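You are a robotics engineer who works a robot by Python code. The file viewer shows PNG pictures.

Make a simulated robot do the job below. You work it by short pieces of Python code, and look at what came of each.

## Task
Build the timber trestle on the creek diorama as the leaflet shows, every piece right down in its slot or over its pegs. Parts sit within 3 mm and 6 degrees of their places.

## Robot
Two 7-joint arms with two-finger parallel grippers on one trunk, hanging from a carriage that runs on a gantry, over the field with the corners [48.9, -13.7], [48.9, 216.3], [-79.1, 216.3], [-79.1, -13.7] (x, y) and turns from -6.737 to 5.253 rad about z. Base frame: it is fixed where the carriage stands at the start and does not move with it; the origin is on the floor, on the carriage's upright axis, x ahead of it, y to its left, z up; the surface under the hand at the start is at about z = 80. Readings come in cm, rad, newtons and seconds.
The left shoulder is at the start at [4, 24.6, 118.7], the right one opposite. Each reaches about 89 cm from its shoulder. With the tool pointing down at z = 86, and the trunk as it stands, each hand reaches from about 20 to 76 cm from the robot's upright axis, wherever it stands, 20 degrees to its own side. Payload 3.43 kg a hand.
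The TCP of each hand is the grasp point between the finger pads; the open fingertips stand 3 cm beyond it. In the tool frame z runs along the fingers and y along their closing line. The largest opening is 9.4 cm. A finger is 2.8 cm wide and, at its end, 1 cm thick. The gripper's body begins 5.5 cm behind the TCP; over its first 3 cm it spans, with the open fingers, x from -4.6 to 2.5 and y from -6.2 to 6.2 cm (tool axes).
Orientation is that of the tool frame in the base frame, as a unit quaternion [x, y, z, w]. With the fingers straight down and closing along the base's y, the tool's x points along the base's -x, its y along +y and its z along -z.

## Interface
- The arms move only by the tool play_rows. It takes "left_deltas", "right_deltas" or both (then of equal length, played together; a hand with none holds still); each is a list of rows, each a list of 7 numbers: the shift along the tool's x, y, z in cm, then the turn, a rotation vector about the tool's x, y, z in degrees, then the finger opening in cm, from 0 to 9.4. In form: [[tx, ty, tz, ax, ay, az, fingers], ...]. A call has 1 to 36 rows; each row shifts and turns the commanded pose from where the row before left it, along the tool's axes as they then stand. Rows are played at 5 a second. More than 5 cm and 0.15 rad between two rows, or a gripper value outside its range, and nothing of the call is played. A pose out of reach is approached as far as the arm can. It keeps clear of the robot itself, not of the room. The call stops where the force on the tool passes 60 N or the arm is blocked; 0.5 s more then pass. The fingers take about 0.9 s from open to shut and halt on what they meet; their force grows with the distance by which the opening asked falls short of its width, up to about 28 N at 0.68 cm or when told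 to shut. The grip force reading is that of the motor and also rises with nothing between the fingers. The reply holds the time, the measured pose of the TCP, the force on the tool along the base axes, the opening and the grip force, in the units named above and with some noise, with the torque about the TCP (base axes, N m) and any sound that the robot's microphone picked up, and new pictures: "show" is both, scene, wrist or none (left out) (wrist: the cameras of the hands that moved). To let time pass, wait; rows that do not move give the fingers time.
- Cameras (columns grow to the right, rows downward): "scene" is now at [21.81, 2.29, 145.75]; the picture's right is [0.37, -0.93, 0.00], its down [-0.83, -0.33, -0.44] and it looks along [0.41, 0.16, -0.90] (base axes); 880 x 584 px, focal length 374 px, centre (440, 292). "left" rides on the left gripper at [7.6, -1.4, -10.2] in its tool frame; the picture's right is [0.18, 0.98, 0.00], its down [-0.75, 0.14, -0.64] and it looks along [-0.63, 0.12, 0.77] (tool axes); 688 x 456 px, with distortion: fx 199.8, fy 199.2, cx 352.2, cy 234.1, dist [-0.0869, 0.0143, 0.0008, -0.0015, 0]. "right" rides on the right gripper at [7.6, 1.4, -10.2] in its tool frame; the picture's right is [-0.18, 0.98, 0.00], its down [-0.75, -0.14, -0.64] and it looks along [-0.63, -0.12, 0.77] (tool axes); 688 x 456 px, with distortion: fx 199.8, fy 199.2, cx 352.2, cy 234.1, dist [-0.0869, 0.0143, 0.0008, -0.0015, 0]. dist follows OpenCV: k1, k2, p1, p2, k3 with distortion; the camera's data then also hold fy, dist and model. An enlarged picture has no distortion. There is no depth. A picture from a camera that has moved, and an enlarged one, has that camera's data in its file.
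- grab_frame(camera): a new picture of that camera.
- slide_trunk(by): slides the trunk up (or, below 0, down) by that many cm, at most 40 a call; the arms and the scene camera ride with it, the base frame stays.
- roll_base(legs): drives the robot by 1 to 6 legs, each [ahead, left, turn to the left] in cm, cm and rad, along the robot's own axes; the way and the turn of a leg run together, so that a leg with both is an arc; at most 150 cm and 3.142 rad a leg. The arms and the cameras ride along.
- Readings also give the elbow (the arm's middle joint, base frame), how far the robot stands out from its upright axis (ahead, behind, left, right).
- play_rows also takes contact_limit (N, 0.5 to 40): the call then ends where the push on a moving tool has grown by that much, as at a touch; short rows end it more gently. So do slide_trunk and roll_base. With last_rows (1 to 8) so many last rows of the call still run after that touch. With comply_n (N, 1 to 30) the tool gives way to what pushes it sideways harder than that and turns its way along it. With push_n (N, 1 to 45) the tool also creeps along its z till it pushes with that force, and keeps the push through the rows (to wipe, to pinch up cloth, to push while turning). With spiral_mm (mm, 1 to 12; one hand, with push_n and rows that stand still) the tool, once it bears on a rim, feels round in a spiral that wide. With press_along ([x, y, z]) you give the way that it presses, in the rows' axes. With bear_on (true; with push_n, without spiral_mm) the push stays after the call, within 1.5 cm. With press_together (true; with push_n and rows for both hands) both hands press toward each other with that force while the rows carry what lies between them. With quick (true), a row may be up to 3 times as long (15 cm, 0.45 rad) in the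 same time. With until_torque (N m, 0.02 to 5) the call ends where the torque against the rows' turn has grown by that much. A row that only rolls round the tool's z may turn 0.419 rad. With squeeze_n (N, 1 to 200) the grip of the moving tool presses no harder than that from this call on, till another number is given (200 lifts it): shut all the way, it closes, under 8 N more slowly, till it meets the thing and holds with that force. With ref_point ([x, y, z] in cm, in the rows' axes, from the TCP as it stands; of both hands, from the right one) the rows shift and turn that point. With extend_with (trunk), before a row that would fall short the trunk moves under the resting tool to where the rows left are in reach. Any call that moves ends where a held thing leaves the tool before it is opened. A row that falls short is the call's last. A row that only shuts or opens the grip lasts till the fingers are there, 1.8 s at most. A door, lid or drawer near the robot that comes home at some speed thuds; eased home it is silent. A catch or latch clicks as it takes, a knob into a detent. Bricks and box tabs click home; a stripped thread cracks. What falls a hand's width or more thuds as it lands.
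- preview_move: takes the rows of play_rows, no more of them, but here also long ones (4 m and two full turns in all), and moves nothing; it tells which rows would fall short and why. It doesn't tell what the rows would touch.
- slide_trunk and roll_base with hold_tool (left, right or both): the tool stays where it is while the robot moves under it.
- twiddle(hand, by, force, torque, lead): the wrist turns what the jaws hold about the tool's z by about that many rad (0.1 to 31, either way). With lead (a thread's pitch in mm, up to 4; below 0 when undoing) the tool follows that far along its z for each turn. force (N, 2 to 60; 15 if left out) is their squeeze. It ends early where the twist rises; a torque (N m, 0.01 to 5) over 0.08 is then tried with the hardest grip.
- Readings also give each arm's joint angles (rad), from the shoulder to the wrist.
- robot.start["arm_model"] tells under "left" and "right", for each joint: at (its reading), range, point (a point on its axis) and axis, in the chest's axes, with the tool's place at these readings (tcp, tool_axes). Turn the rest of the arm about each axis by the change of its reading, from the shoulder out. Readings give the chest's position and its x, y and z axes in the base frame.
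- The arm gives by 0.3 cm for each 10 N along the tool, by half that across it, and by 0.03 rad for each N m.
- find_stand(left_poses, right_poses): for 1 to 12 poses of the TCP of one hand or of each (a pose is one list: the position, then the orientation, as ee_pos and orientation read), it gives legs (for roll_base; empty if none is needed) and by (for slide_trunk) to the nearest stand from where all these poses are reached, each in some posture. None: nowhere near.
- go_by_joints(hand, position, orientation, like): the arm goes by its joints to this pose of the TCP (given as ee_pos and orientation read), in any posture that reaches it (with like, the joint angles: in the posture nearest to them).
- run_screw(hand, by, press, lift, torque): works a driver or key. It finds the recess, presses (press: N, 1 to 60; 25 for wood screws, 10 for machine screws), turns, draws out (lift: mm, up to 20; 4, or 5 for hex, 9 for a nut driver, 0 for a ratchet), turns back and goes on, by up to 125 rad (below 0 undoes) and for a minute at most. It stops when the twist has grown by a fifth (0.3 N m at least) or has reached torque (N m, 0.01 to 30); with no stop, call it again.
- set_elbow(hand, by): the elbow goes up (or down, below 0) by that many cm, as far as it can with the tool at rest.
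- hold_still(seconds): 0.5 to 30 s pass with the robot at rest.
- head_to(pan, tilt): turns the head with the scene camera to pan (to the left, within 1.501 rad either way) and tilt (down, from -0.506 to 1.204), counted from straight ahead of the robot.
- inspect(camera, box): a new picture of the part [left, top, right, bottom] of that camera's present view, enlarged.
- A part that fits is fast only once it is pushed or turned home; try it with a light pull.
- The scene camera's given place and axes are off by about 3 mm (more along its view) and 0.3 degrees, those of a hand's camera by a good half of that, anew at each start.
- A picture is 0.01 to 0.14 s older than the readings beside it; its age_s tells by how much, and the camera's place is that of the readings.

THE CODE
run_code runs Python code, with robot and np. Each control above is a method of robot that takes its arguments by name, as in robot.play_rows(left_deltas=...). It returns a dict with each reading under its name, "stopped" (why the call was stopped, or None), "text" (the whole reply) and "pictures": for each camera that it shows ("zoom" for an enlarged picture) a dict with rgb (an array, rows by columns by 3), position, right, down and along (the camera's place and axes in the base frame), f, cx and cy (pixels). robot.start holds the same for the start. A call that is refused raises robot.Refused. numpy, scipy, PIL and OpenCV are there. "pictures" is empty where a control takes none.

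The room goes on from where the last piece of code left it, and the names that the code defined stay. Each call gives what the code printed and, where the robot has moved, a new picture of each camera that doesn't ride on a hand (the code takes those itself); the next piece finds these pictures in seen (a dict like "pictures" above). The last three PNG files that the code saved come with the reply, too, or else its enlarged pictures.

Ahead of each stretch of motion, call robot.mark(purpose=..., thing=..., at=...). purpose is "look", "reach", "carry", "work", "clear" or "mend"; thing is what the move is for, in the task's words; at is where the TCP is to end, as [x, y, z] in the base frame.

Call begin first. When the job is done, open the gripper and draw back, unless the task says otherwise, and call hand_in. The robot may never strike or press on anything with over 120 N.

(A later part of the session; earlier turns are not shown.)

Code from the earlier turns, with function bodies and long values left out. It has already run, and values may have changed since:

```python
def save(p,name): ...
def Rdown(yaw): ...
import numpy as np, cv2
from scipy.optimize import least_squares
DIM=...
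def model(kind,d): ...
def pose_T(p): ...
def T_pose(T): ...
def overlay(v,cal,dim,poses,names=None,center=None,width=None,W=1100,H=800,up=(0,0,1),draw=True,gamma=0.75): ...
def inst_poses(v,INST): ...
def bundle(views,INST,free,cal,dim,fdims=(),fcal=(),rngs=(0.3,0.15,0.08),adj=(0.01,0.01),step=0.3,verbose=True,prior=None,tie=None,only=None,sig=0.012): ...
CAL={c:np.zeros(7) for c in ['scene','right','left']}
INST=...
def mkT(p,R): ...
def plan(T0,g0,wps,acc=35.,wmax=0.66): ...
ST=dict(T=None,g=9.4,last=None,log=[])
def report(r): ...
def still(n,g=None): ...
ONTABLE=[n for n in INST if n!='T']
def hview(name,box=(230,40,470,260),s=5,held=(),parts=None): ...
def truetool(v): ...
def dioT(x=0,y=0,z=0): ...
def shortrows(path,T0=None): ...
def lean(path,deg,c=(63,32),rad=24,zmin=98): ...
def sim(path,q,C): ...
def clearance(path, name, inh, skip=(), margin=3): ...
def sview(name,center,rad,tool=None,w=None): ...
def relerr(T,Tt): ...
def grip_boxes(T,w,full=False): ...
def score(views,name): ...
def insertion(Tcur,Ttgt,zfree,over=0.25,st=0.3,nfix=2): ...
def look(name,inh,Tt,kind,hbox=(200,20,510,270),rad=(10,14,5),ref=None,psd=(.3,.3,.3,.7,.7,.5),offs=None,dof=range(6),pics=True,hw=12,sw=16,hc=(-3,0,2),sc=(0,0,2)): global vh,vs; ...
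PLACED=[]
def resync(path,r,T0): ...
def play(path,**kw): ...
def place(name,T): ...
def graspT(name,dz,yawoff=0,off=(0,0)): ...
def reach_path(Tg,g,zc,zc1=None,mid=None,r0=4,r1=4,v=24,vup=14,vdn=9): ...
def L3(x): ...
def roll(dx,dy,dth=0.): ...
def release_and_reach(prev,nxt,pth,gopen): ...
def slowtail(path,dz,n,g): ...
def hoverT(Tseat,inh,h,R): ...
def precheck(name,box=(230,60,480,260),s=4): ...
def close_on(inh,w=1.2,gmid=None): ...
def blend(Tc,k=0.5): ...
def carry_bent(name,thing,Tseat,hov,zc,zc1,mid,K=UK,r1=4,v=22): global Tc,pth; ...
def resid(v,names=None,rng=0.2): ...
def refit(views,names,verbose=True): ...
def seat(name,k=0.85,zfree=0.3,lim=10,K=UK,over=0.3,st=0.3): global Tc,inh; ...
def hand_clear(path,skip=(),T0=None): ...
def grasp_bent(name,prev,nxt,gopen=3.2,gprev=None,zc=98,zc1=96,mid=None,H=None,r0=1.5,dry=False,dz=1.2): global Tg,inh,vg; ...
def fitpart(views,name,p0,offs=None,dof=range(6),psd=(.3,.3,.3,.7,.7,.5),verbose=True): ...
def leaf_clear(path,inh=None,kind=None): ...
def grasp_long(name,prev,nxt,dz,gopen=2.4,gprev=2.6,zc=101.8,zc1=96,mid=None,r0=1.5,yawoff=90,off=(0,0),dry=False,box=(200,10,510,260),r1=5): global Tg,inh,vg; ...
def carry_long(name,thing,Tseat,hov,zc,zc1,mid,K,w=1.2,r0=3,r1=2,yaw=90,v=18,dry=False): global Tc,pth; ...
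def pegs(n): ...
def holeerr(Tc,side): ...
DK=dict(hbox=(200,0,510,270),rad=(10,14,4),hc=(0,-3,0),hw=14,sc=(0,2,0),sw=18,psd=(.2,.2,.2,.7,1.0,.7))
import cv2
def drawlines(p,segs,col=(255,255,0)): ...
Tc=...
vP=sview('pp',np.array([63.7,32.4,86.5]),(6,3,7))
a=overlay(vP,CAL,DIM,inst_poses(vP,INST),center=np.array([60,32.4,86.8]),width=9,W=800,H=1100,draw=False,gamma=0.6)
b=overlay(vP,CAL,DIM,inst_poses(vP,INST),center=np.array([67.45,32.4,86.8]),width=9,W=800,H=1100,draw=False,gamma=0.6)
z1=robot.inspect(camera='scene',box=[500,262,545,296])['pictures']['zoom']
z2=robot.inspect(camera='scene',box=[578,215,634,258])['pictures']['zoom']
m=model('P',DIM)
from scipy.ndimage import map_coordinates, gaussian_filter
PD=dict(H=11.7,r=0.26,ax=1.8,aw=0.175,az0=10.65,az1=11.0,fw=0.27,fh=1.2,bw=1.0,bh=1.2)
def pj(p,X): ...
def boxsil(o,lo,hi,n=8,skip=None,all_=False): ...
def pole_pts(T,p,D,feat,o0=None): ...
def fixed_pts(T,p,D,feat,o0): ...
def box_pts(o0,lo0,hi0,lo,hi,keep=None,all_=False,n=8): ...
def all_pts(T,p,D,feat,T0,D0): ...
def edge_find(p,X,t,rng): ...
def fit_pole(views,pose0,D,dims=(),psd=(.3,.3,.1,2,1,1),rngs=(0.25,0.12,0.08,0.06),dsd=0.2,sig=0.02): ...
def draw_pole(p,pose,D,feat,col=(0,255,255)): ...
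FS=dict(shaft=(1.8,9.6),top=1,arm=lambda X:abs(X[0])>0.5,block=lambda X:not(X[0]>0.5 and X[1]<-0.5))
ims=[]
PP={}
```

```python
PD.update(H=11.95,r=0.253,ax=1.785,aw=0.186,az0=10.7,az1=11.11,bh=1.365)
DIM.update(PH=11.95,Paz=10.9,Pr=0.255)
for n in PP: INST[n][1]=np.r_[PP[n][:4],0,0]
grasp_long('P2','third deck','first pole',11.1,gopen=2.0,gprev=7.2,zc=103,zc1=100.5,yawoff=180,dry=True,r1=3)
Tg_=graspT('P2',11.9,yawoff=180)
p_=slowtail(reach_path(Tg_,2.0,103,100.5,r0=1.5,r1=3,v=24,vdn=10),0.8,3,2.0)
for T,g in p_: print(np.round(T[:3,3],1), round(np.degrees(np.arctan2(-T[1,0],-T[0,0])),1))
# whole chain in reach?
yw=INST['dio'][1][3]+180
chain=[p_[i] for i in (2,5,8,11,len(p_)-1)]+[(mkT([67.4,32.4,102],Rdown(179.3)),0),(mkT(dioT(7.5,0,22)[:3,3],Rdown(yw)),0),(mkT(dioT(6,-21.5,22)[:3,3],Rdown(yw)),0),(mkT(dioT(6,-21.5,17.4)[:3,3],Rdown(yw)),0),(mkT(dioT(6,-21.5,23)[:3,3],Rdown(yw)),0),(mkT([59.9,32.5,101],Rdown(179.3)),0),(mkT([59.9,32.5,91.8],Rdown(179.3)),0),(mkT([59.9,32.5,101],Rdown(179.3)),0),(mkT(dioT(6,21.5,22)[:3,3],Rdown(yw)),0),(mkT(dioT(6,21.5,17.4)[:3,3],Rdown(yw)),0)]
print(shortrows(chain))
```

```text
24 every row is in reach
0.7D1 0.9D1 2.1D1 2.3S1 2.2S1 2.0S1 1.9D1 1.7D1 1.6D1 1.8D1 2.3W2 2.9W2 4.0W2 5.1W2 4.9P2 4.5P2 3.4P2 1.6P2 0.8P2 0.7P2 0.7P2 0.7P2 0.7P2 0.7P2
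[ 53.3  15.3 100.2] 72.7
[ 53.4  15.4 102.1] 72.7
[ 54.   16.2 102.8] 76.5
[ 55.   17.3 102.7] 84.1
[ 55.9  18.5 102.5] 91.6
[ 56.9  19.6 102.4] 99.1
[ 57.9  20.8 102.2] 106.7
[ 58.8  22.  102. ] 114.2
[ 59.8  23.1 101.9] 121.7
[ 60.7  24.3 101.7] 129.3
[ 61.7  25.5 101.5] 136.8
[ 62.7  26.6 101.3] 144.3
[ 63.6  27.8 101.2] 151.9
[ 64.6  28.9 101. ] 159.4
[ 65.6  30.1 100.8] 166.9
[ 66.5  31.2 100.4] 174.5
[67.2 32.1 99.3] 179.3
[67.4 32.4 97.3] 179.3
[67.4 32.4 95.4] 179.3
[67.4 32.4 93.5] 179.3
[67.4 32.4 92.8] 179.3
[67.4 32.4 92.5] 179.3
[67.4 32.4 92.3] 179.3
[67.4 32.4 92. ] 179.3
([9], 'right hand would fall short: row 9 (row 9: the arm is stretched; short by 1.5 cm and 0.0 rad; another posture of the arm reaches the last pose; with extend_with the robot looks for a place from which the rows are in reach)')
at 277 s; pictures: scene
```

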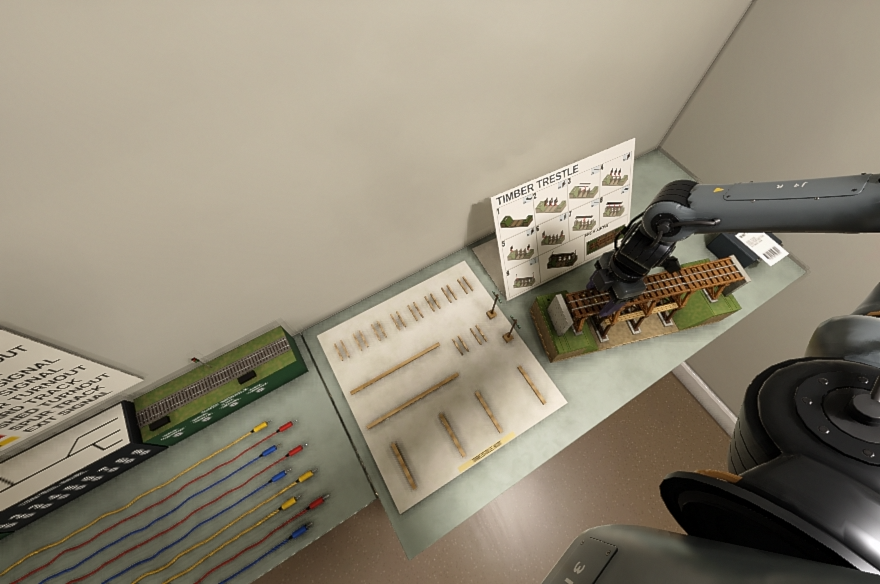

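```python
def shifted(ch,d): return [(mkT(T[:3,3]+d,T[:3,:3]),g) for T,g in ch]
for d in ([0,0,6],[0,0,9],[0,8,0],[0,12,0],[0,16,0]):
    ch=chain[:5]+shifted(chain[5:],np.array(d))
    print(d,shortrows(ch)[1][:150])
    ch=chain[:5]+shifted(chain[5:8]+[(mkT(dioT(6,-21.5,13.4)[:3,3],Rdown(yw)),0)],np.array(d))
    print('   4 cm deeper:',shortrows(ch)[1][:150])
r=ST['last']; print({k:v for k,v in r.items() if k not in('pictures','text')})
```

```text
[0, 0, 6] every row is in reach
   4 cm deeper: every row is in reach
[0, 0, 9] every row is in reach
   4 cm deeper: every row is in reach
[0, 8, 0] every row is in reach
   4 cm deeper: every row is in reach
[0, 12, 0] every row is in reach
   4 cm deeper: every row is in reach
[0, 16, 0] every row is in reach
   4 cm deeper: every row is in reach
{'stopped': "stopped in row 8 (right hand): the force on the tool changed by as much as was asked; the commanded pose now lies on the row's line, as far along as the tool got", 'time': 277.3, 'left_ee_pos': [39.04, 114.91, 141.42], 'left_orientation': [-0.103, 0.995, 0.0, 0.0], 'left_wrist_force': [-0.1, 0.1, 0.7], 'left_moment': [0.03, -0.01, 0.0], 'left_grip_width': 9.39, 'left_grip_force': 0.1, 'left_joint angles': [0.318, 2.244, 0.016, 2.178, -1.473, 0.737, 2.11], 'left_elbow': [9.42, 115.06, 166.09], 'right_ee_pos': [53.46, 15.31, 99.52], 'right_orientation': [-0.594, 0.804, 0.001, 0.0], 'right_wrist_force': [-0.1, -0.2, 0.3], 'right_moment': [0.07, 0.01, 0.01], 'right_grip_width': 5.75, 'right_grip_force': 22.0, 'right_joint angles': [1.058, 1.717, -1.799, 1.883, -0.841, -0.136, 0.611], 'right_elbow': [33.74, 8.15, 145.23], "right joints allow a turn about the tool's z of": [2.269, -3.665], 'trunk travel left (down, up)': [-76.4, 1.7], 'robot x, y, heading': [19.68, 65.38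, 0.208], 'stands out': [34.7, 9.4, 59.5, 64.5], 'chest position': [19.62, 65.14, 145.06], 'chest axes': [[0.9787, 0.2054, 0.0], [-0.2054, 0.9787, 0.0], [0.0, 0.0, 1.0]], 'head pan, tilt': [-0.75, 1.1], 'stopped in row 8 (right hand)': "the force on the tool changed by as much as was asked; the commanded pose now lies on the row's line, as far along as the tool got"}
at 277 s; pictures: scene
```

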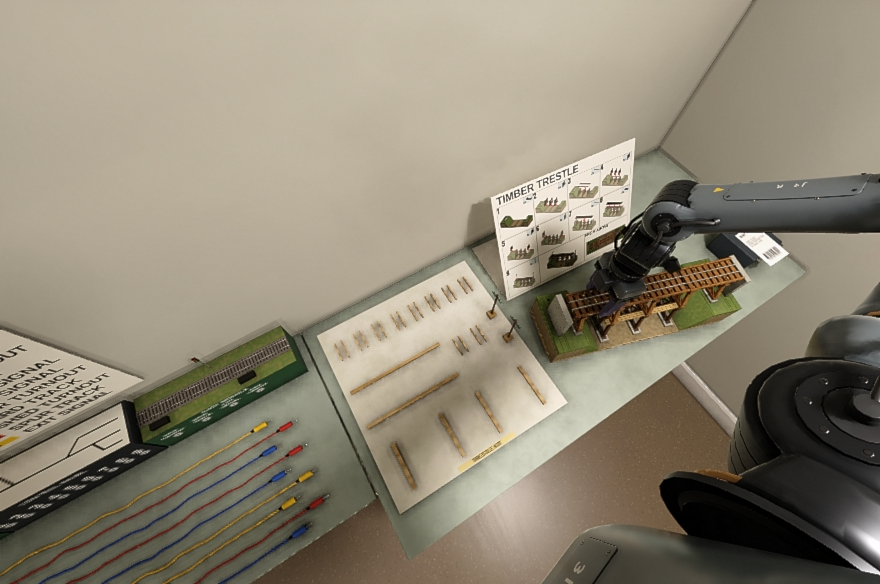

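```python
Tg=graspT('P2',11.95+3+0.9,yawoff=180)
pth=reach_path(Tg,2.2,103.2,101,r0=1.5,r1=3,v=24,vdn=9)
pth=[(T,7.2 if i<3 else g) for i,(T,g) in enumerate(pth)]
s_,t_=shortrows(pth); print(len(pth),t_[:200]); print(hand_clear(pth)); print(leaf_clear(pth))
if not s_:
    robot.mark(purpose='clear',thing='third deck',at=L3(ST['T'][:3,3]+[0,0,4]))
    play(still(1,7.2))
    robot.mark(purpose='reach',thing='first pole',at=L3(graspT('P2',10.95,yawoff=180)[:3,3]))
    r=play(pth)
    vg=hview('gP2',box=(230,40,480,260),s=5); vg.adjsd=(0.25,0.3)
    bundle([vg],INST,{},CAL,DIM,rngs=(0.3,0.15,0.08,0.05),adj=(0.03,0.03),step=0.2,verbose=False,only=['dio']+PLACED)
    print('adj',vg.adj,'in tool',(np.linalg.inv(truetool(vg))@pose_T(INST['P2'][1]))[:3,3])
    Tv=truetool(vg)
    p=overlay(vg,CAL,DIM,inst_poses(vg,INST),center=(Tv@[0,0,6,1])[:3],width=9,W=900,H=1100,up=-Tv[:3,0],draw=False,gamma=0.6)
    FH=dict(shaft=(1.8,9.6),top=1,arm=lambda X:abs(X[0])>0.5,block=lambda X:True)
    save(draw_pole(p,INST['P2'][1],PD,FH),'a.png')
```

```text
20 every row is in reach
0.7D1 0.8D1 2.2D1 2.6S1 2.5S1 2.3S1 2.2S1 2.1D1 2.0D1 1.9D1 2.5D1 2.9W2 3.7W2 4.7W2 5.5P2 5.2P2 4.6P2 3.2P2 1.7P2 1.2P2
[16.7 17.6 17.7 19.2 18.3 17.4 16.5 15.6 14.8 14.  13.2 12.  10.7  9.5  8.8  8.1  6.8  5.9  5.2  4.9]
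t=278.1 stop=None pos=[53.46 15.31 99.52] err=[0.15 0.   0.  ] rot=[-0.06 -0.1   0.22] F=[-0.4 -0.1  0.5] M=[0.02 0.   0.  ] w=7.25 gf=0.0 q=[ 1.06  1.72 -1.8   1.88 -0.84 -0.14  0.61]
   | right_mean force: [-0.15, 0.26, 0.37]
   | right joints allow a turn about the tool's z of: [2.269, -3.665]
t=282.6 stop=None pos=[67.46 32.28 96.83] err=[ 0.04 -0.09  0.08] rot=[-0.46  0.23  0.14] F=[-0.1  0.3  0.1] M=[-0.03  0.    0.01] w=2.18 gf=0.1 q=[ 1.13  1.14 -1.7   1.65 -1.05 -0.22 -0.9 ]
   | right joints allow a turn about the tool's z of: [4.014, -2.094]
adj [ 0.21 -0.04  0.11  0.23  0.11 -0.05] in tool [-0.02 -0.09 15.89]
at 283 s; pictures: scene, a.png
```

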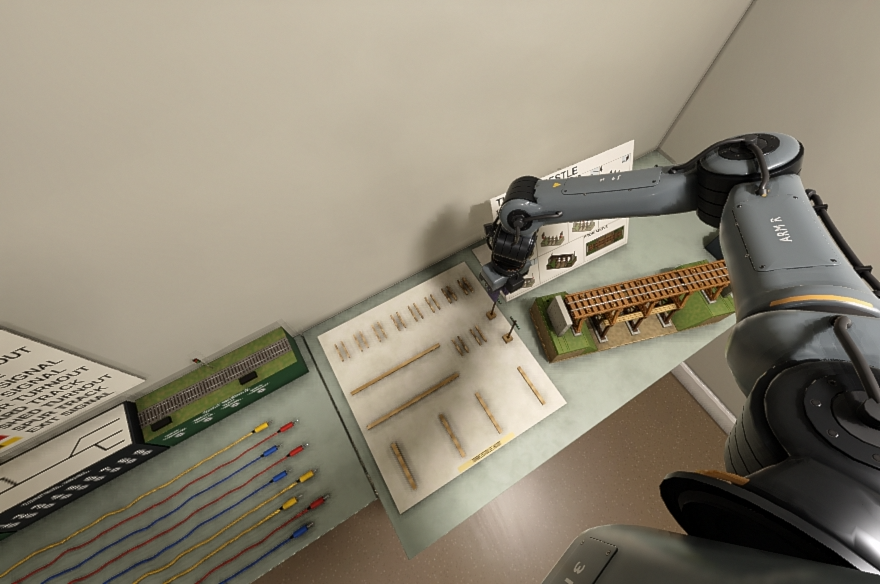

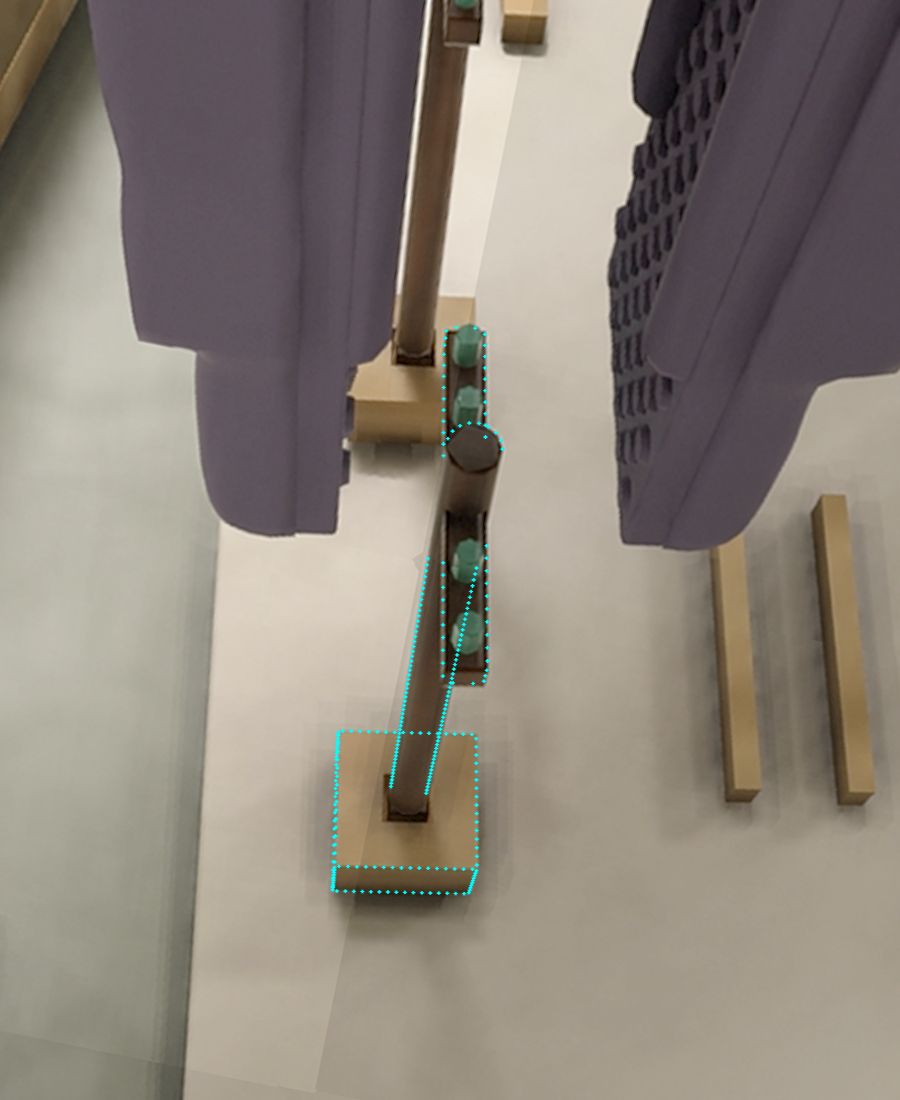

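```python
FH=dict(shaft=(1.8,6.0),top=1,arm=lambda X:X[0]>0.5,block=lambda X:X[0]>-0.9)
pose_,D_=fit_pole([(p,FH),(b,FS)],INST['P2'][1],PD,dims=('H','r','ax','aw','az0','az1','bw','bh'),psd=(.3,.3,.1,3,.5,.5),rngs=(0.12,0.08,0.06))
print(pose_,{k:round(float(v),3) for k,v in D_.items()})
print('top in tool',(np.linalg.inv(Tv)@pose_T(pose_)@[0,0,11,1])[:3], 'tool err',relerr(Tv,ST['T']))
Tg=graspT('P2',11.05,yawoff=180)
pth=slowtail(plan(ST['T'],2.2,[dict(p=Tg[:3,3]+[0,0,0.6],R=Tg[:3,:3],v=8)]),0.6,2,2.2)
print([np.round(T[2,3],2) for T,g in pth], leaf_clear(pth))
r=play(pth,contact_limit=None) if False else play(pth)
vg=hview('gP2b',box=(230,40,480,260),s=5); vg.adjsd=(0.25,0.3)
bundle([vg],INST,{},CAL,DIM,rngs=(0.3,0.15,0.08,0.05),adj=(0.03,0.03),step=0.2,verbose=False,only=['dio']+PLACED)
Tv=truetool(vg); print('adj',vg.adj)
p=overlay(vg,CAL,DIM,inst_poses(vg,INST),center=(Tv@[0,0,4,1])[:3],width=8,W=900,H=1100,up=-Tv[:3,0],draw=False,gamma=0.6)
FH=dict(shaft=(1.8,5.0),top=1,arm=lambda X:X[0]>0.5,block=lambda X:X[0]>-0.9)
pose2,_=fit_pole([(p,FH)],pose_,D_,psd=(.3,.3,.05,1,.2,.2),rngs=(0.2,0.1,0.06))
G=np.linalg.inv(Tv)@pose_T(pose2); print(pose2,'foot',G[:3,3],'arm',(G@[0,0,10.9,1])[:3])
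save(draw_pole(p,pose2,D_,FH),'a.png')
```

```text
n [183, 272] of [184, 275] rms 0.004 sd [0.01 0.   0.03 0.2  0.04 0.06 0.04 0.   0.01 0.01 0.04 0.04 0.   0.03]
[67.41 32.39 80.93 -0.6   0.08  0.05] {'H': 11.873, 'r': 0.261, 'ax': 1.792, 'aw': 0.179, 'az0': 10.655, 'az1': 11.096, 'fw': 0.27, 'fh': 1.2, 'bw': 0.999, 'bh': 1.362}
top in tool [-0.07 -0.05  4.85] tool err [ 0.08  0.03 -0.04 -0.24 -0.22 -0.07]
[np.float64(96.13), np.float64(94.65), np.float64(93.17), np.float64(92.55), np.float64(92.25), np.float64(91.95)] [4.6 4.  3.5 3.3 3.2 3.1]
t=284.1 stop=None pos=[67.59 32.22 91.76] err=[ 0.17 -0.15 -0.19] rot=[-0.46  0.23  0.14] F=[-0.7  0.1  0.4] M=[-0.01  0.01 -0.02] w=2.18 gf=0.0 q=[ 1.04  1.07 -1.72  1.52 -0.94 -0.22 -0.95]
   | right joints allow a turn about the tool's z of: [4.189, -2.269]
adj [ 0.18  0.09  0.04  0.24 -0.02 -0.02]
n [170] of [170] rms 0.007 sd [0.01 0.01 0.04 0.34 0.06 0.13]
[67.41 32.38 80.94 -0.58 -0.05  0.12] foot [-0.05 -0.1  10.92] arm [-0.09 -0.04  0.02]
at 284 s; pictures: scene, a.png
```

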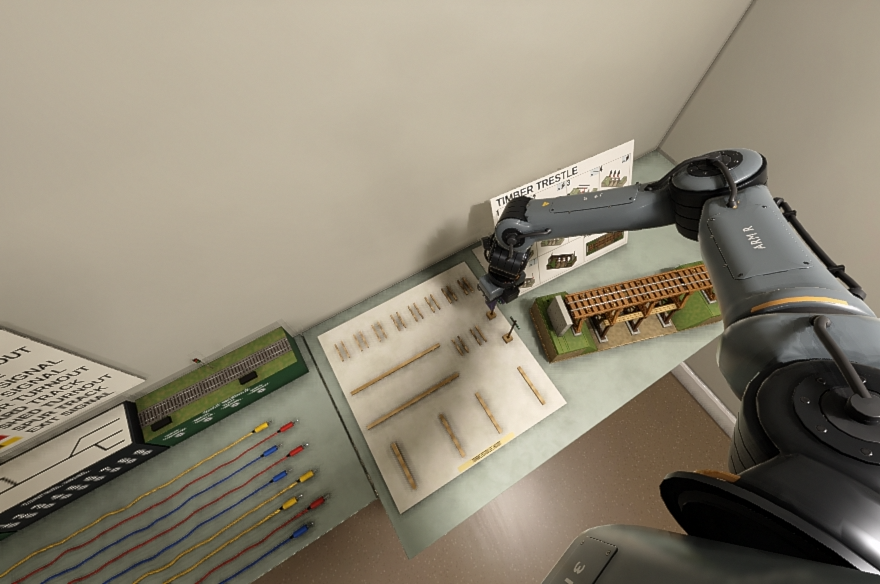

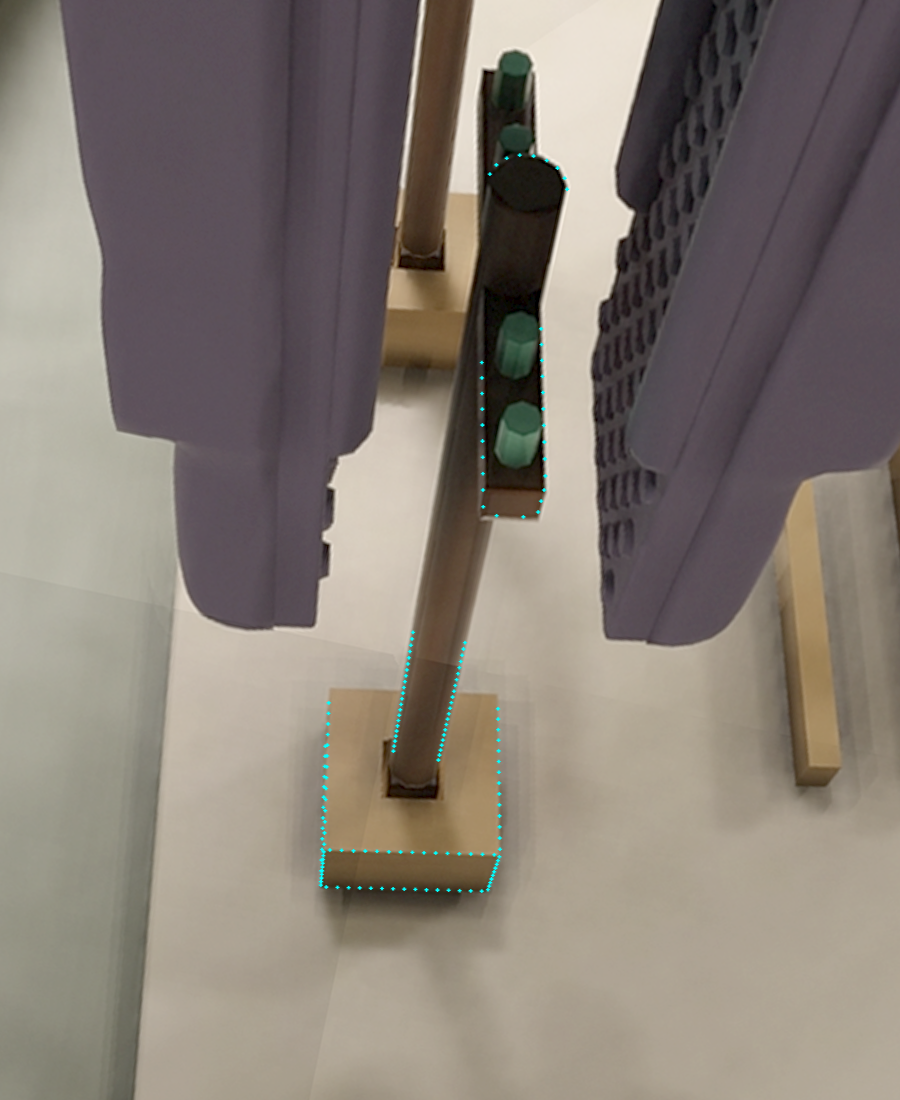

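```python
PD.update({k:float(D_[k]) for k in('H','r','ax','aw','az0','az1','bh')})
r=play([(ST['T']@mkT([0,-0.04,0],np.eye(3)),0.0)])
print(r['right_grip_width'],r['right_grip_force'])
def hand_pole(name,center,width=8,box=(230,40,480,260),s=5,only=None,W=900,H=1100):
    v=hview(name,box=box,s=s); v.adjsd=(0.25,0.3)
    bundle([v],INST,{},CAL,DIM,rngs=(0.3,0.15,0.08,0.05),adj=(0.03,0.03),step=0.2,verbose=False,only=only or ['dio']+PLACED)
    Tv=truetool(v); print('adj',v.adj)
    return v,Tv,overlay(v,CAL,DIM,inst_poses(v,INST),center=(Tv@np.r_[center,1])[:3],width=width,W=W,H=H,up=-Tv[:3,0],draw=False,gamma=0.6)
vg,Tv,p=hand_pole('gP2c',[0,0,5],width=7)
FH=dict(shaft=(1.8,4.5),arm=lambda X:X[0]>1.4)
pose3,_=fit_pole([(p,FH)],pose2,PD,psd=(.1,.2,.03,2,.5,.3),rngs=(0.2,0.1,0.06))
G=np.linalg.inv(Tv)@pose_T(pose3); print(pose3,'foot',G[:3,3],'arm',(G@[0,0,10.9,1])[:3])
save(draw_pole(p,pose3,PD,FH),'a.png')
```

```text
t=285.3 stop=None pos=[67.59 32.34 91.85] err=[ 0.17 -0.07 -0.1 ] rot=[ 0.11 -0.    0.14] F=[-0.8 -0.9  0.1] M=[ 0.01 -0.03  0.01] w=0.73 gf=22.5 q=[ 1.04  1.07 -1.72  1.52 -0.93 -0.22 -0.95]
   | right joints allow a turn about the tool's z of: [4.189, -2.269]
0.73 22.5
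adj [ 0.14 -0.03  0.06  0.15  0.01 -0.03]
n [49] of [49] rms 0.018 sd [0.07 0.02 0.03 1.37 0.3  0.31]
[67.45 32.43 80.94 -0.28 -0.01  0.02] foot [-0.1   0.02 10.92] arm [-0.11  0.02  0.02]
at 285 s; pictures: scene, a.png
```

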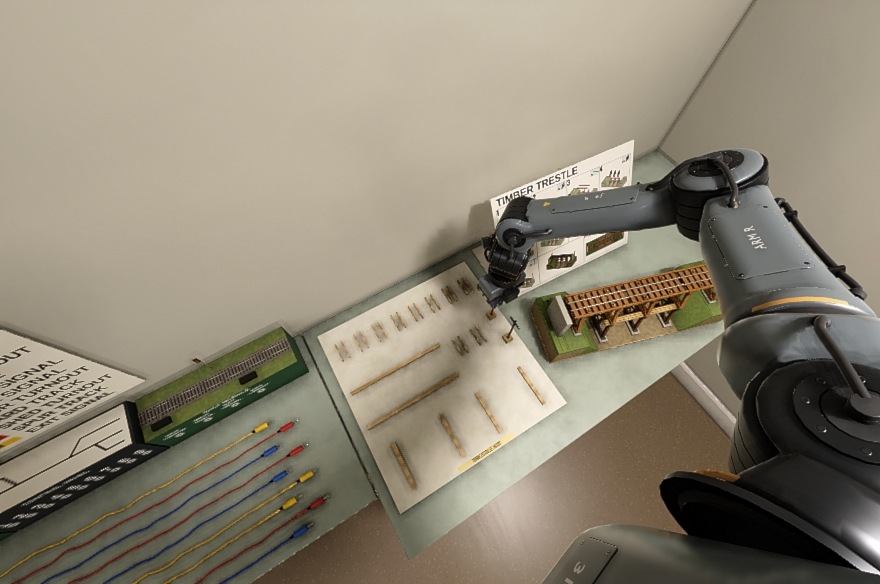

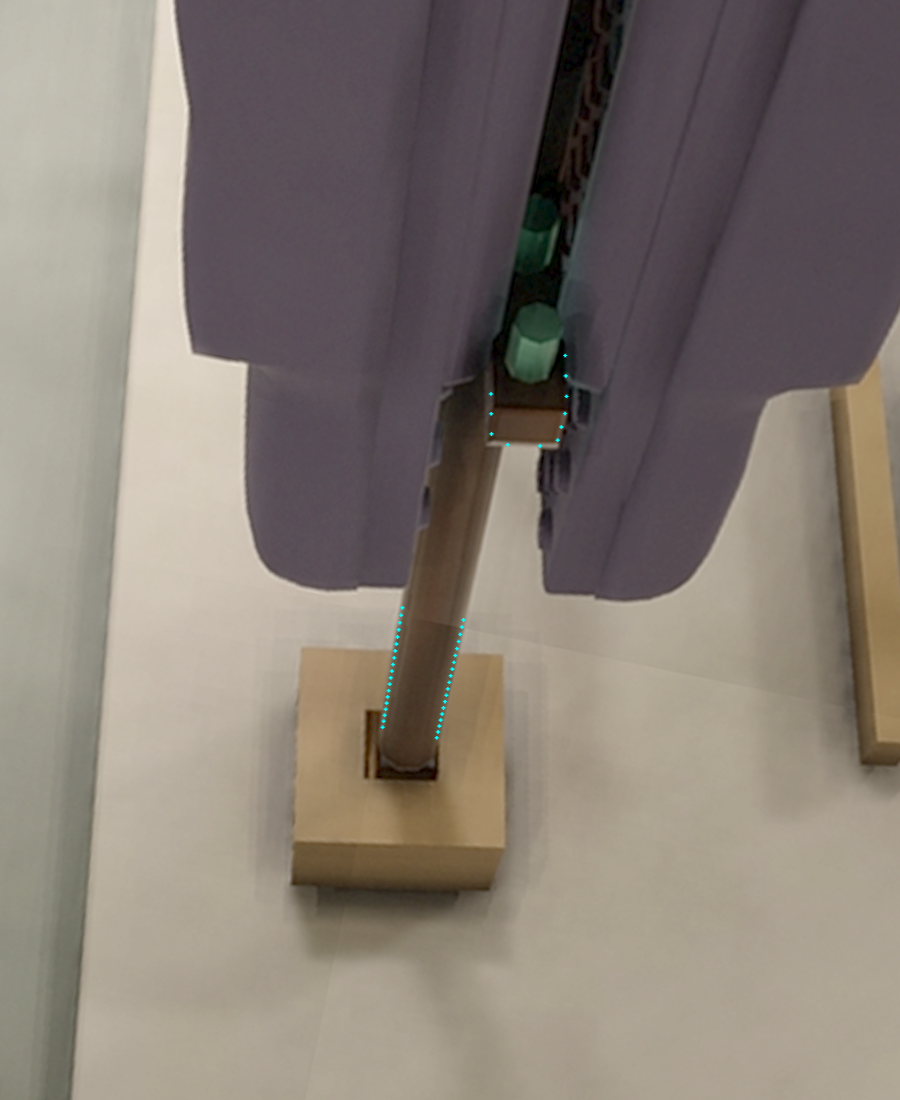

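```python
inh=G.copy()
Tseat=dioT(DIM['px'],-DIM['py'],8.153-1.37)
Tfin=hoverT(Tseat,inh,0,Rdown(INST['dio'][1][3]+180))
robot.mark(purpose='carry',thing='first pole',at=L3(Tfin[:3,3]))
p0=ST['T'][:3,3]; R0=ST['T'][:3,:3]
pth=[(mkT(p0+[0,0,z],R0),0.0) for z in (0.4,1.0,1.8)]
pth+=plan(pth[-1][0],0.0,[dict(p=[p0[0],p0[1],102.3],r=3,v=12,R=R0),dict(p=dioT(8.0,28,22)[:3,3],R=Rdown(INST['dio'][1][3]+180),v=12)])
for T,g in pth: print(np.round(T[:3,3],1), round(np.degrees(np.arctan2(-T[1,0],-T[0,0])),1))
print(clearance(pth,'P2',inh)); print(leaf_clear(pth)); s_,t_=shortrows(pth); print(t_[:100])
```

```text
[67.4 32.4 92.4] 179.3
[67.4 32.4 93. ] 179.3
[67.4 32.4 93.8] 179.3
[67.4 32.4 94.4] 179.3
[67.4 32.4 96.3] 179.3
[67.4 32.4 98.7] 179.3
[ 67.3  32.1 100.9] 179.3
[ 66.8  30.7 102.2] 176.0
[ 66.   28.6 102.3] 169.6
[ 65.3  26.7 102.3] 164.3
[ 65.1  26.1 102.3] 162.5
3.8P1 3.8P1 3.9P1 4.2P1 4.7P1 6.2P1 8.1P1 9.7P1 9.7W2 8.4W2 8.1W2
[3.2 3.4 3.7 4.  4.7 5.8 6.8 7.6 8.4 8.6 8.8]
every row is in reach
at 285 s; pictures: scene
```

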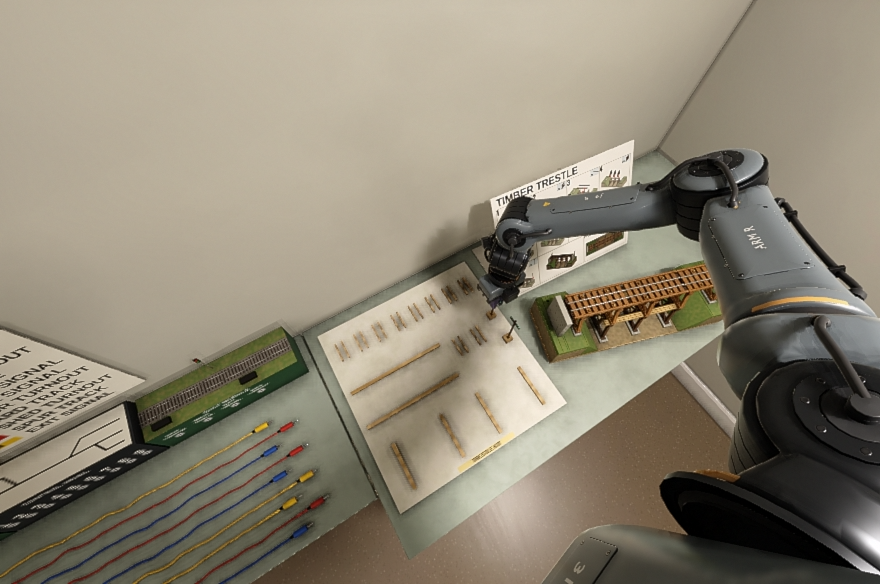

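```python
r=play(pth); ONTABLE.remove('P2')
vg,Tv,p=hand_pole('hP2',[0,0,8.5],width=5,box=(260,80,440,220),s=6)
vs=sview('sP2',(Tv@[0,0,6,1])[:3],(4,4,7))
bundle([vs],INST,{},CAL,DIM,rngs=(0.15,0.08,0.05),adj=(0.03,0.03),step=0.2,verbose=False,only=['dio']+PLACED); print(vs.adj)
q=overlay(vs,CAL,DIM,inst_poses(vs,INST),center=(Tv@[0,0,7,1])[:3],width=5,W=900,H=1100,draw=False,gamma=0.6)
save(dict(rgb=np.hstack([p['rgb'],q['rgb']])),'a.png')
```

```text
t=287.9 stop=None pos=[ 65.31  26.17 102.39] err=[0.2  0.04 0.07] rot=[-0.08  0.24  0.05] F=[ 0.  -0.4 -0.7] M=[ 0.    0.   -0.01] w=0.73 gf=22.6 q=[ 1.16  1.36 -1.64  1.77 -1.12 -0.17 -0.69]
   | right joints allow a turn about the tool's z of: [3.665, -2.269]
adj [ 0.09  0.04 -0.13  0.04  0.01 -0.05]
[ 0.01  0.01 -0.02  0.   -0.   -0.04]
at 288 s; pictures: scene, a.png
```

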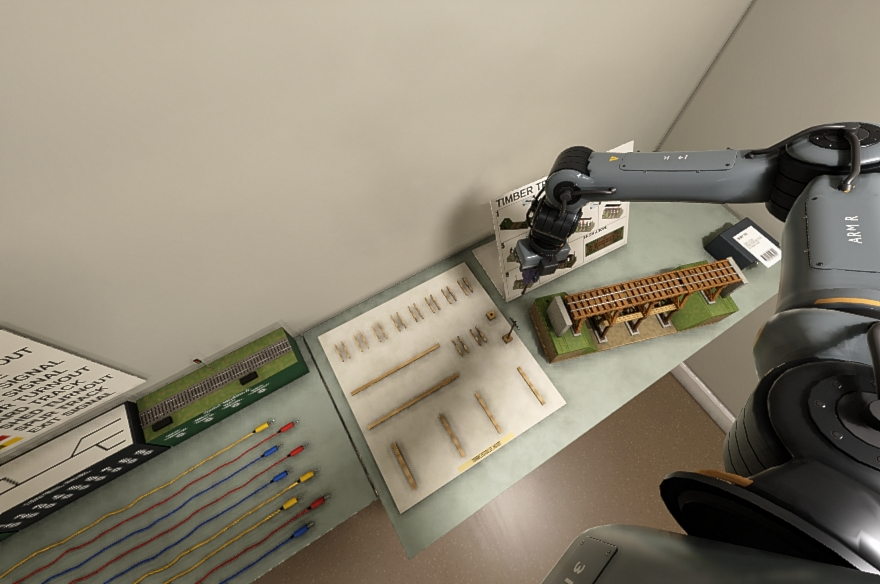

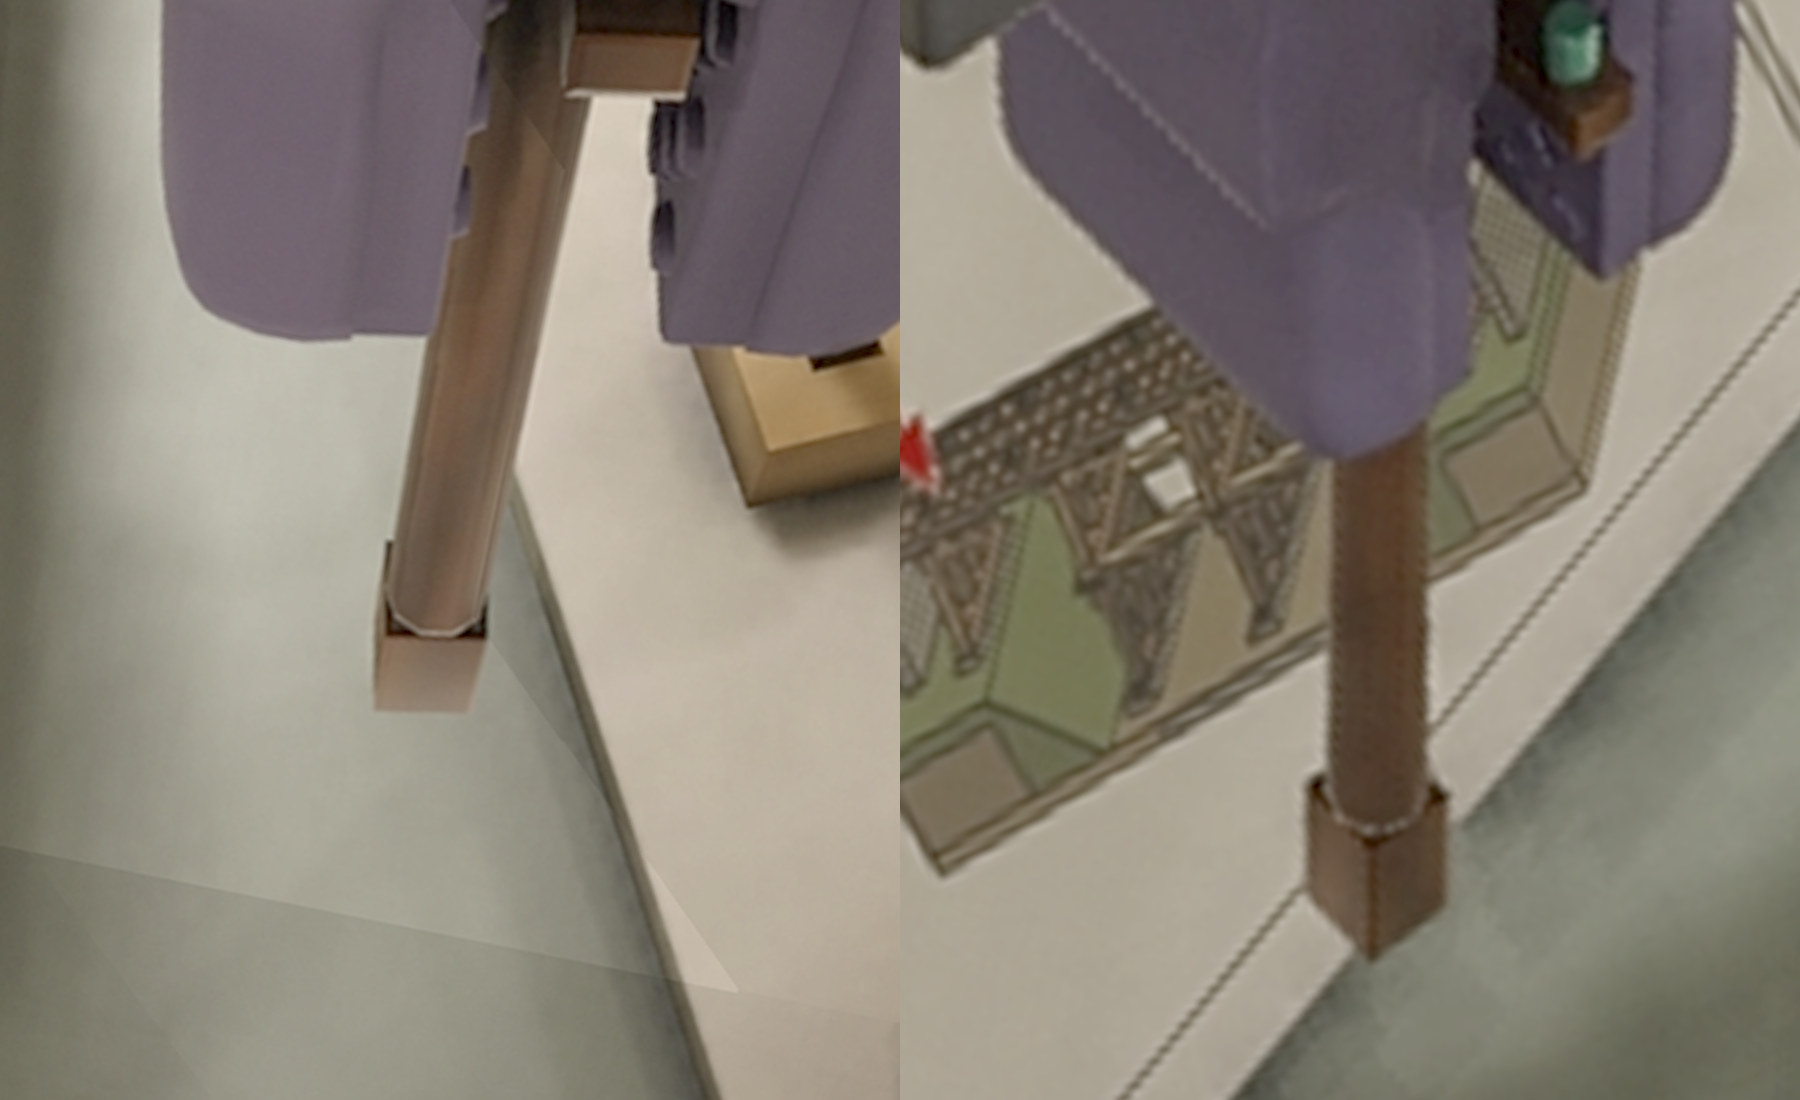

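```python
PD.update(fw=0.27,fh=1.4,f0=0.2)
FHh=dict(shaft=(1.9,5.0),arm=lambda X:X[0]>1.7,foot=lambda X:X[2]<1.3)
FSs=dict(shaft=(1.9,5.5),foot=lambda X:X[2]<1.3)
pose4,D4=fit_pole([(p,FHh),(q,FSs)],T_pose(Tv@inh),PD,dims=('fw','f0'),psd=(.2,.2,.05,2,1,1),rngs=(0.2,0.1,0.06,0.05))
G=np.linalg.inv(Tv)@pose_T(pose4); print(pose4,{k:round(float(D4[k]),3) for k in('fw','f0')},'foot',G[:3,3],'arm',(G@[0,0,10.9,1])[:3])
FD=dict(shaft=(1.9,5.0),arm=lambda X:True,foot=lambda X:True)
save(dict(rgb=np.hstack([draw_pole(p,pose4,D4,FD)['rgb'],draw_pole(q,pose4,D4,FD)['rgb']])),'a.png')
```

```text
n [80, 79] of [81, 80] rms 0.012 sd [0.01 0.01 0.07 0.97 0.17 0.24 0.01 0.07]
[ 65.11  26.2   91.39 -16.84  -0.34  -0.78] {'fw': 0.285, 'f0': 0.162} foot [-0.17  0.02 10.95] arm [-0.35 -0.03  0.05]
at 288 s; pictures: a.png
```

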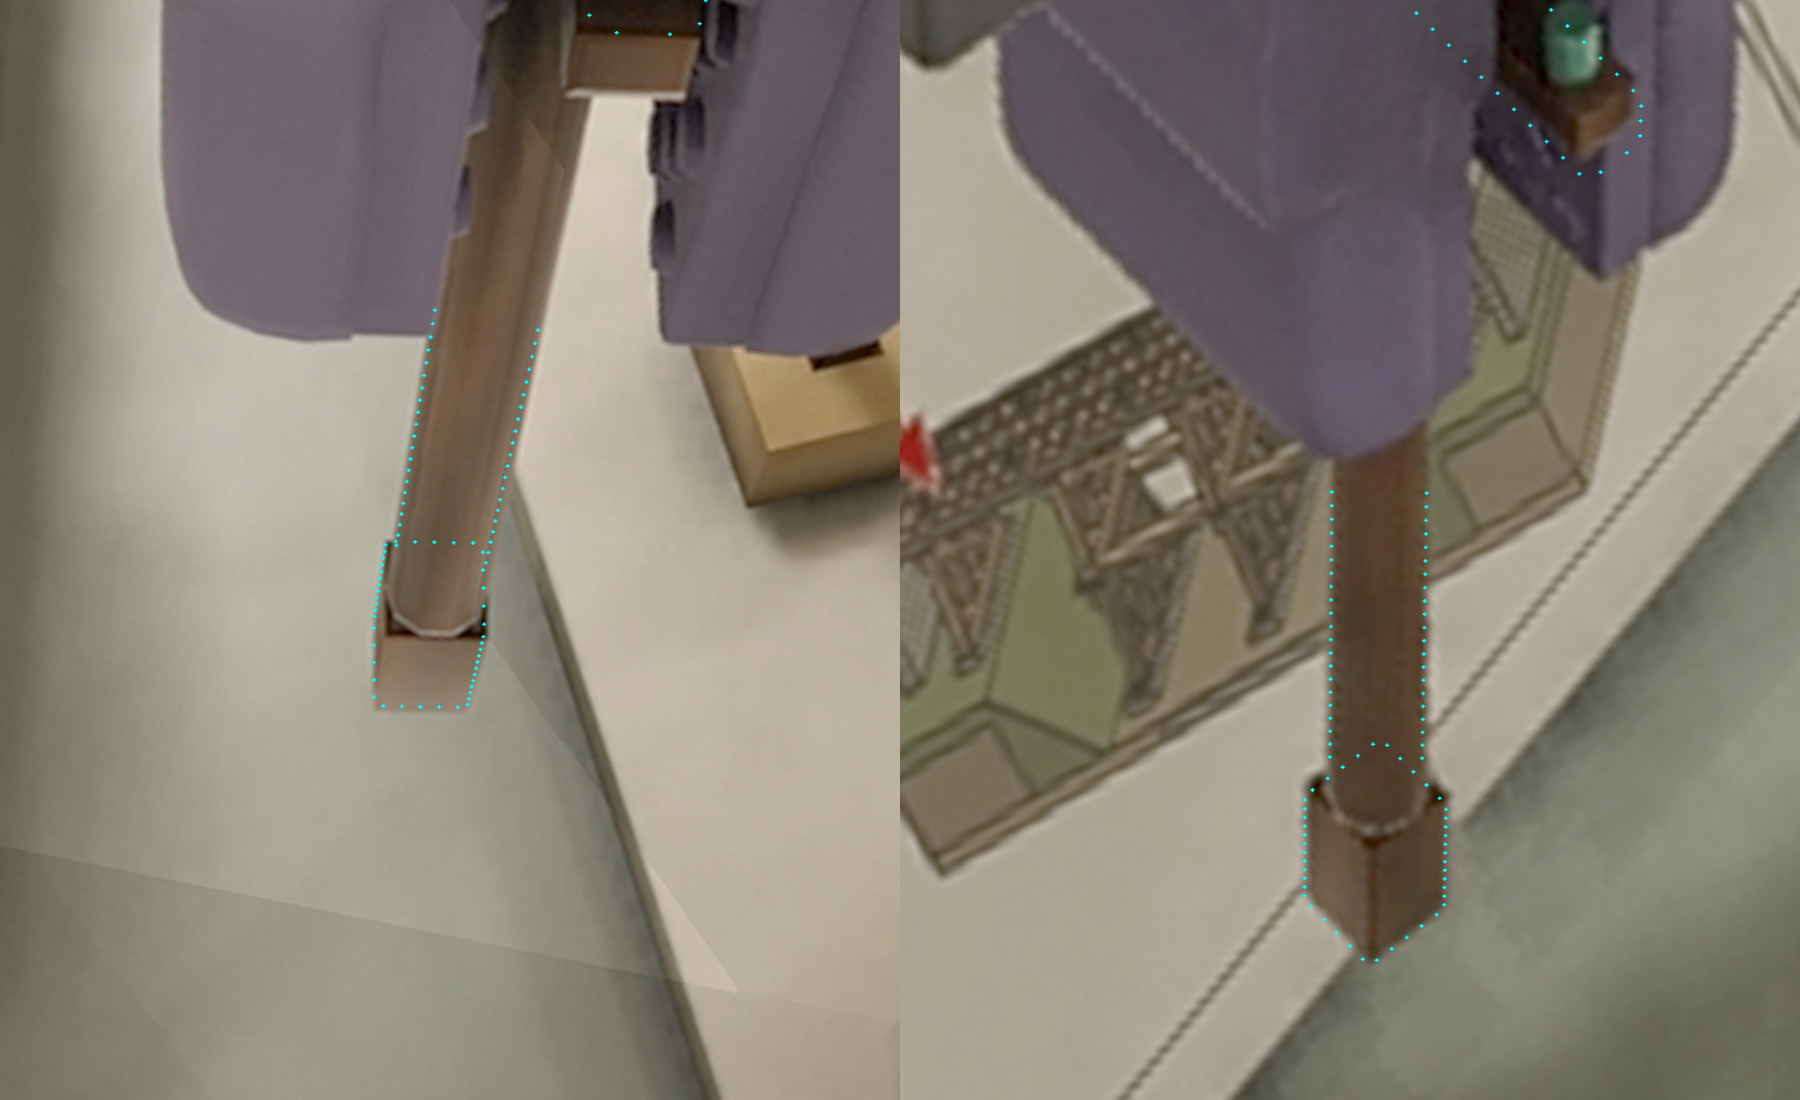

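```python
def all_pts(T,p,D,feat,T0,D0):
    o0=(np.linalg.inv(T0)@np.r_[p['position'],1])[:3]
    out=pole_pts(T,p,D,feat)
    A=lambda D:([-D['ax'],-D['aw'],D['az0']],[D['ax'],D['aw'],D['az1']])
    B=lambda D:([-D['bw'],-D['bw'],0],[D['bw'],D['bw'],D['bh']])
    F=lambda D:([-D['fw'],-D['fw'],D.get('f0',0)],[D['fw'],D['fw'],D['fh']])
    if 'arm' in feat: out+=box_pts(o0,*A(D0),*A(D),keep=feat['arm'],all_=feat.get('inner',False),n=16 if feat.get('inner') else 8)
    if 'block' in feat: out+=box_pts(o0,*B(D0),*B(D),keep=feat['block'],all_=True)
    if 'foot' in feat: out+=box_pts(o0,*F(D0),*F(D),keep=feat['foot'],n=16,all_=True)
    X=np.array([x for x,t in out]); t=np.array([t for x,t in out])
    return X@T[:3,:3].T+T[:3,3], t@T[:3,:3].T
p=overlay(vg,CAL,DIM,inst_poses(vg,INST),center=(Tv@[0,0,7,1])[:3],width=5,W=900,H=1100,up=-Tv[:3,0],draw=False,gamma=0.6)
FHh=dict(shaft=(1.9,5.0),arm=lambda X:X[0]>1.7,foot=lambda X:X[2]<1.3 or X[0]>0.2,inner=True)
FSs=dict(shaft=(1.9,5.5),foot=lambda X:X[2]<1.3,arm=lambda X:X[0]<-1.5,inner=True)
PD.update(fw=0.28,f0=0.1)
pose4,D4=fit_pole([(p,FHh),(q,FSs)],T_pose(Tv@inh),PD,dims=('fw','f0','fh'),psd=(.2,.2,.1,2,1,1),rngs=(0.08,0.08,0.06,0.05))
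G=np.linalg.inv(Tv)@pose_T(pose4); print(pose4,{k:round(float(D4[k]),3) for k in('fw','f0','fh')},'foot',G[:3,3],'arm',(G@[0,0,10.9,1])[:3], relerr(G,mkT([0,0,10.9],np.diag([1,-1,-1.]))))
save(dict(rgb=np.hstack([draw_pole(p,pose4,D4,FHh)['rgb'],draw_pole(q,pose4,D4,FSs)['rgb']])),'a.png')
```

```text
n [149, 155] of [154, 159] rms 0.015 sd [0.01 0.01 0.03 0.32 0.07 0.09 0.   0.04 0.05]
[ 65.1   26.21  91.38 -16.89   0.08   0.41] {'fw': 0.288, 'f0': 0.176, 'fh': 1.401} foot [-0.18  0.02 10.96] arm [-0.13  0.05  0.06] [-0.18 -0.02 -0.06  0.15  0.23  0.55]
at 288 s; pictures: a.png
```

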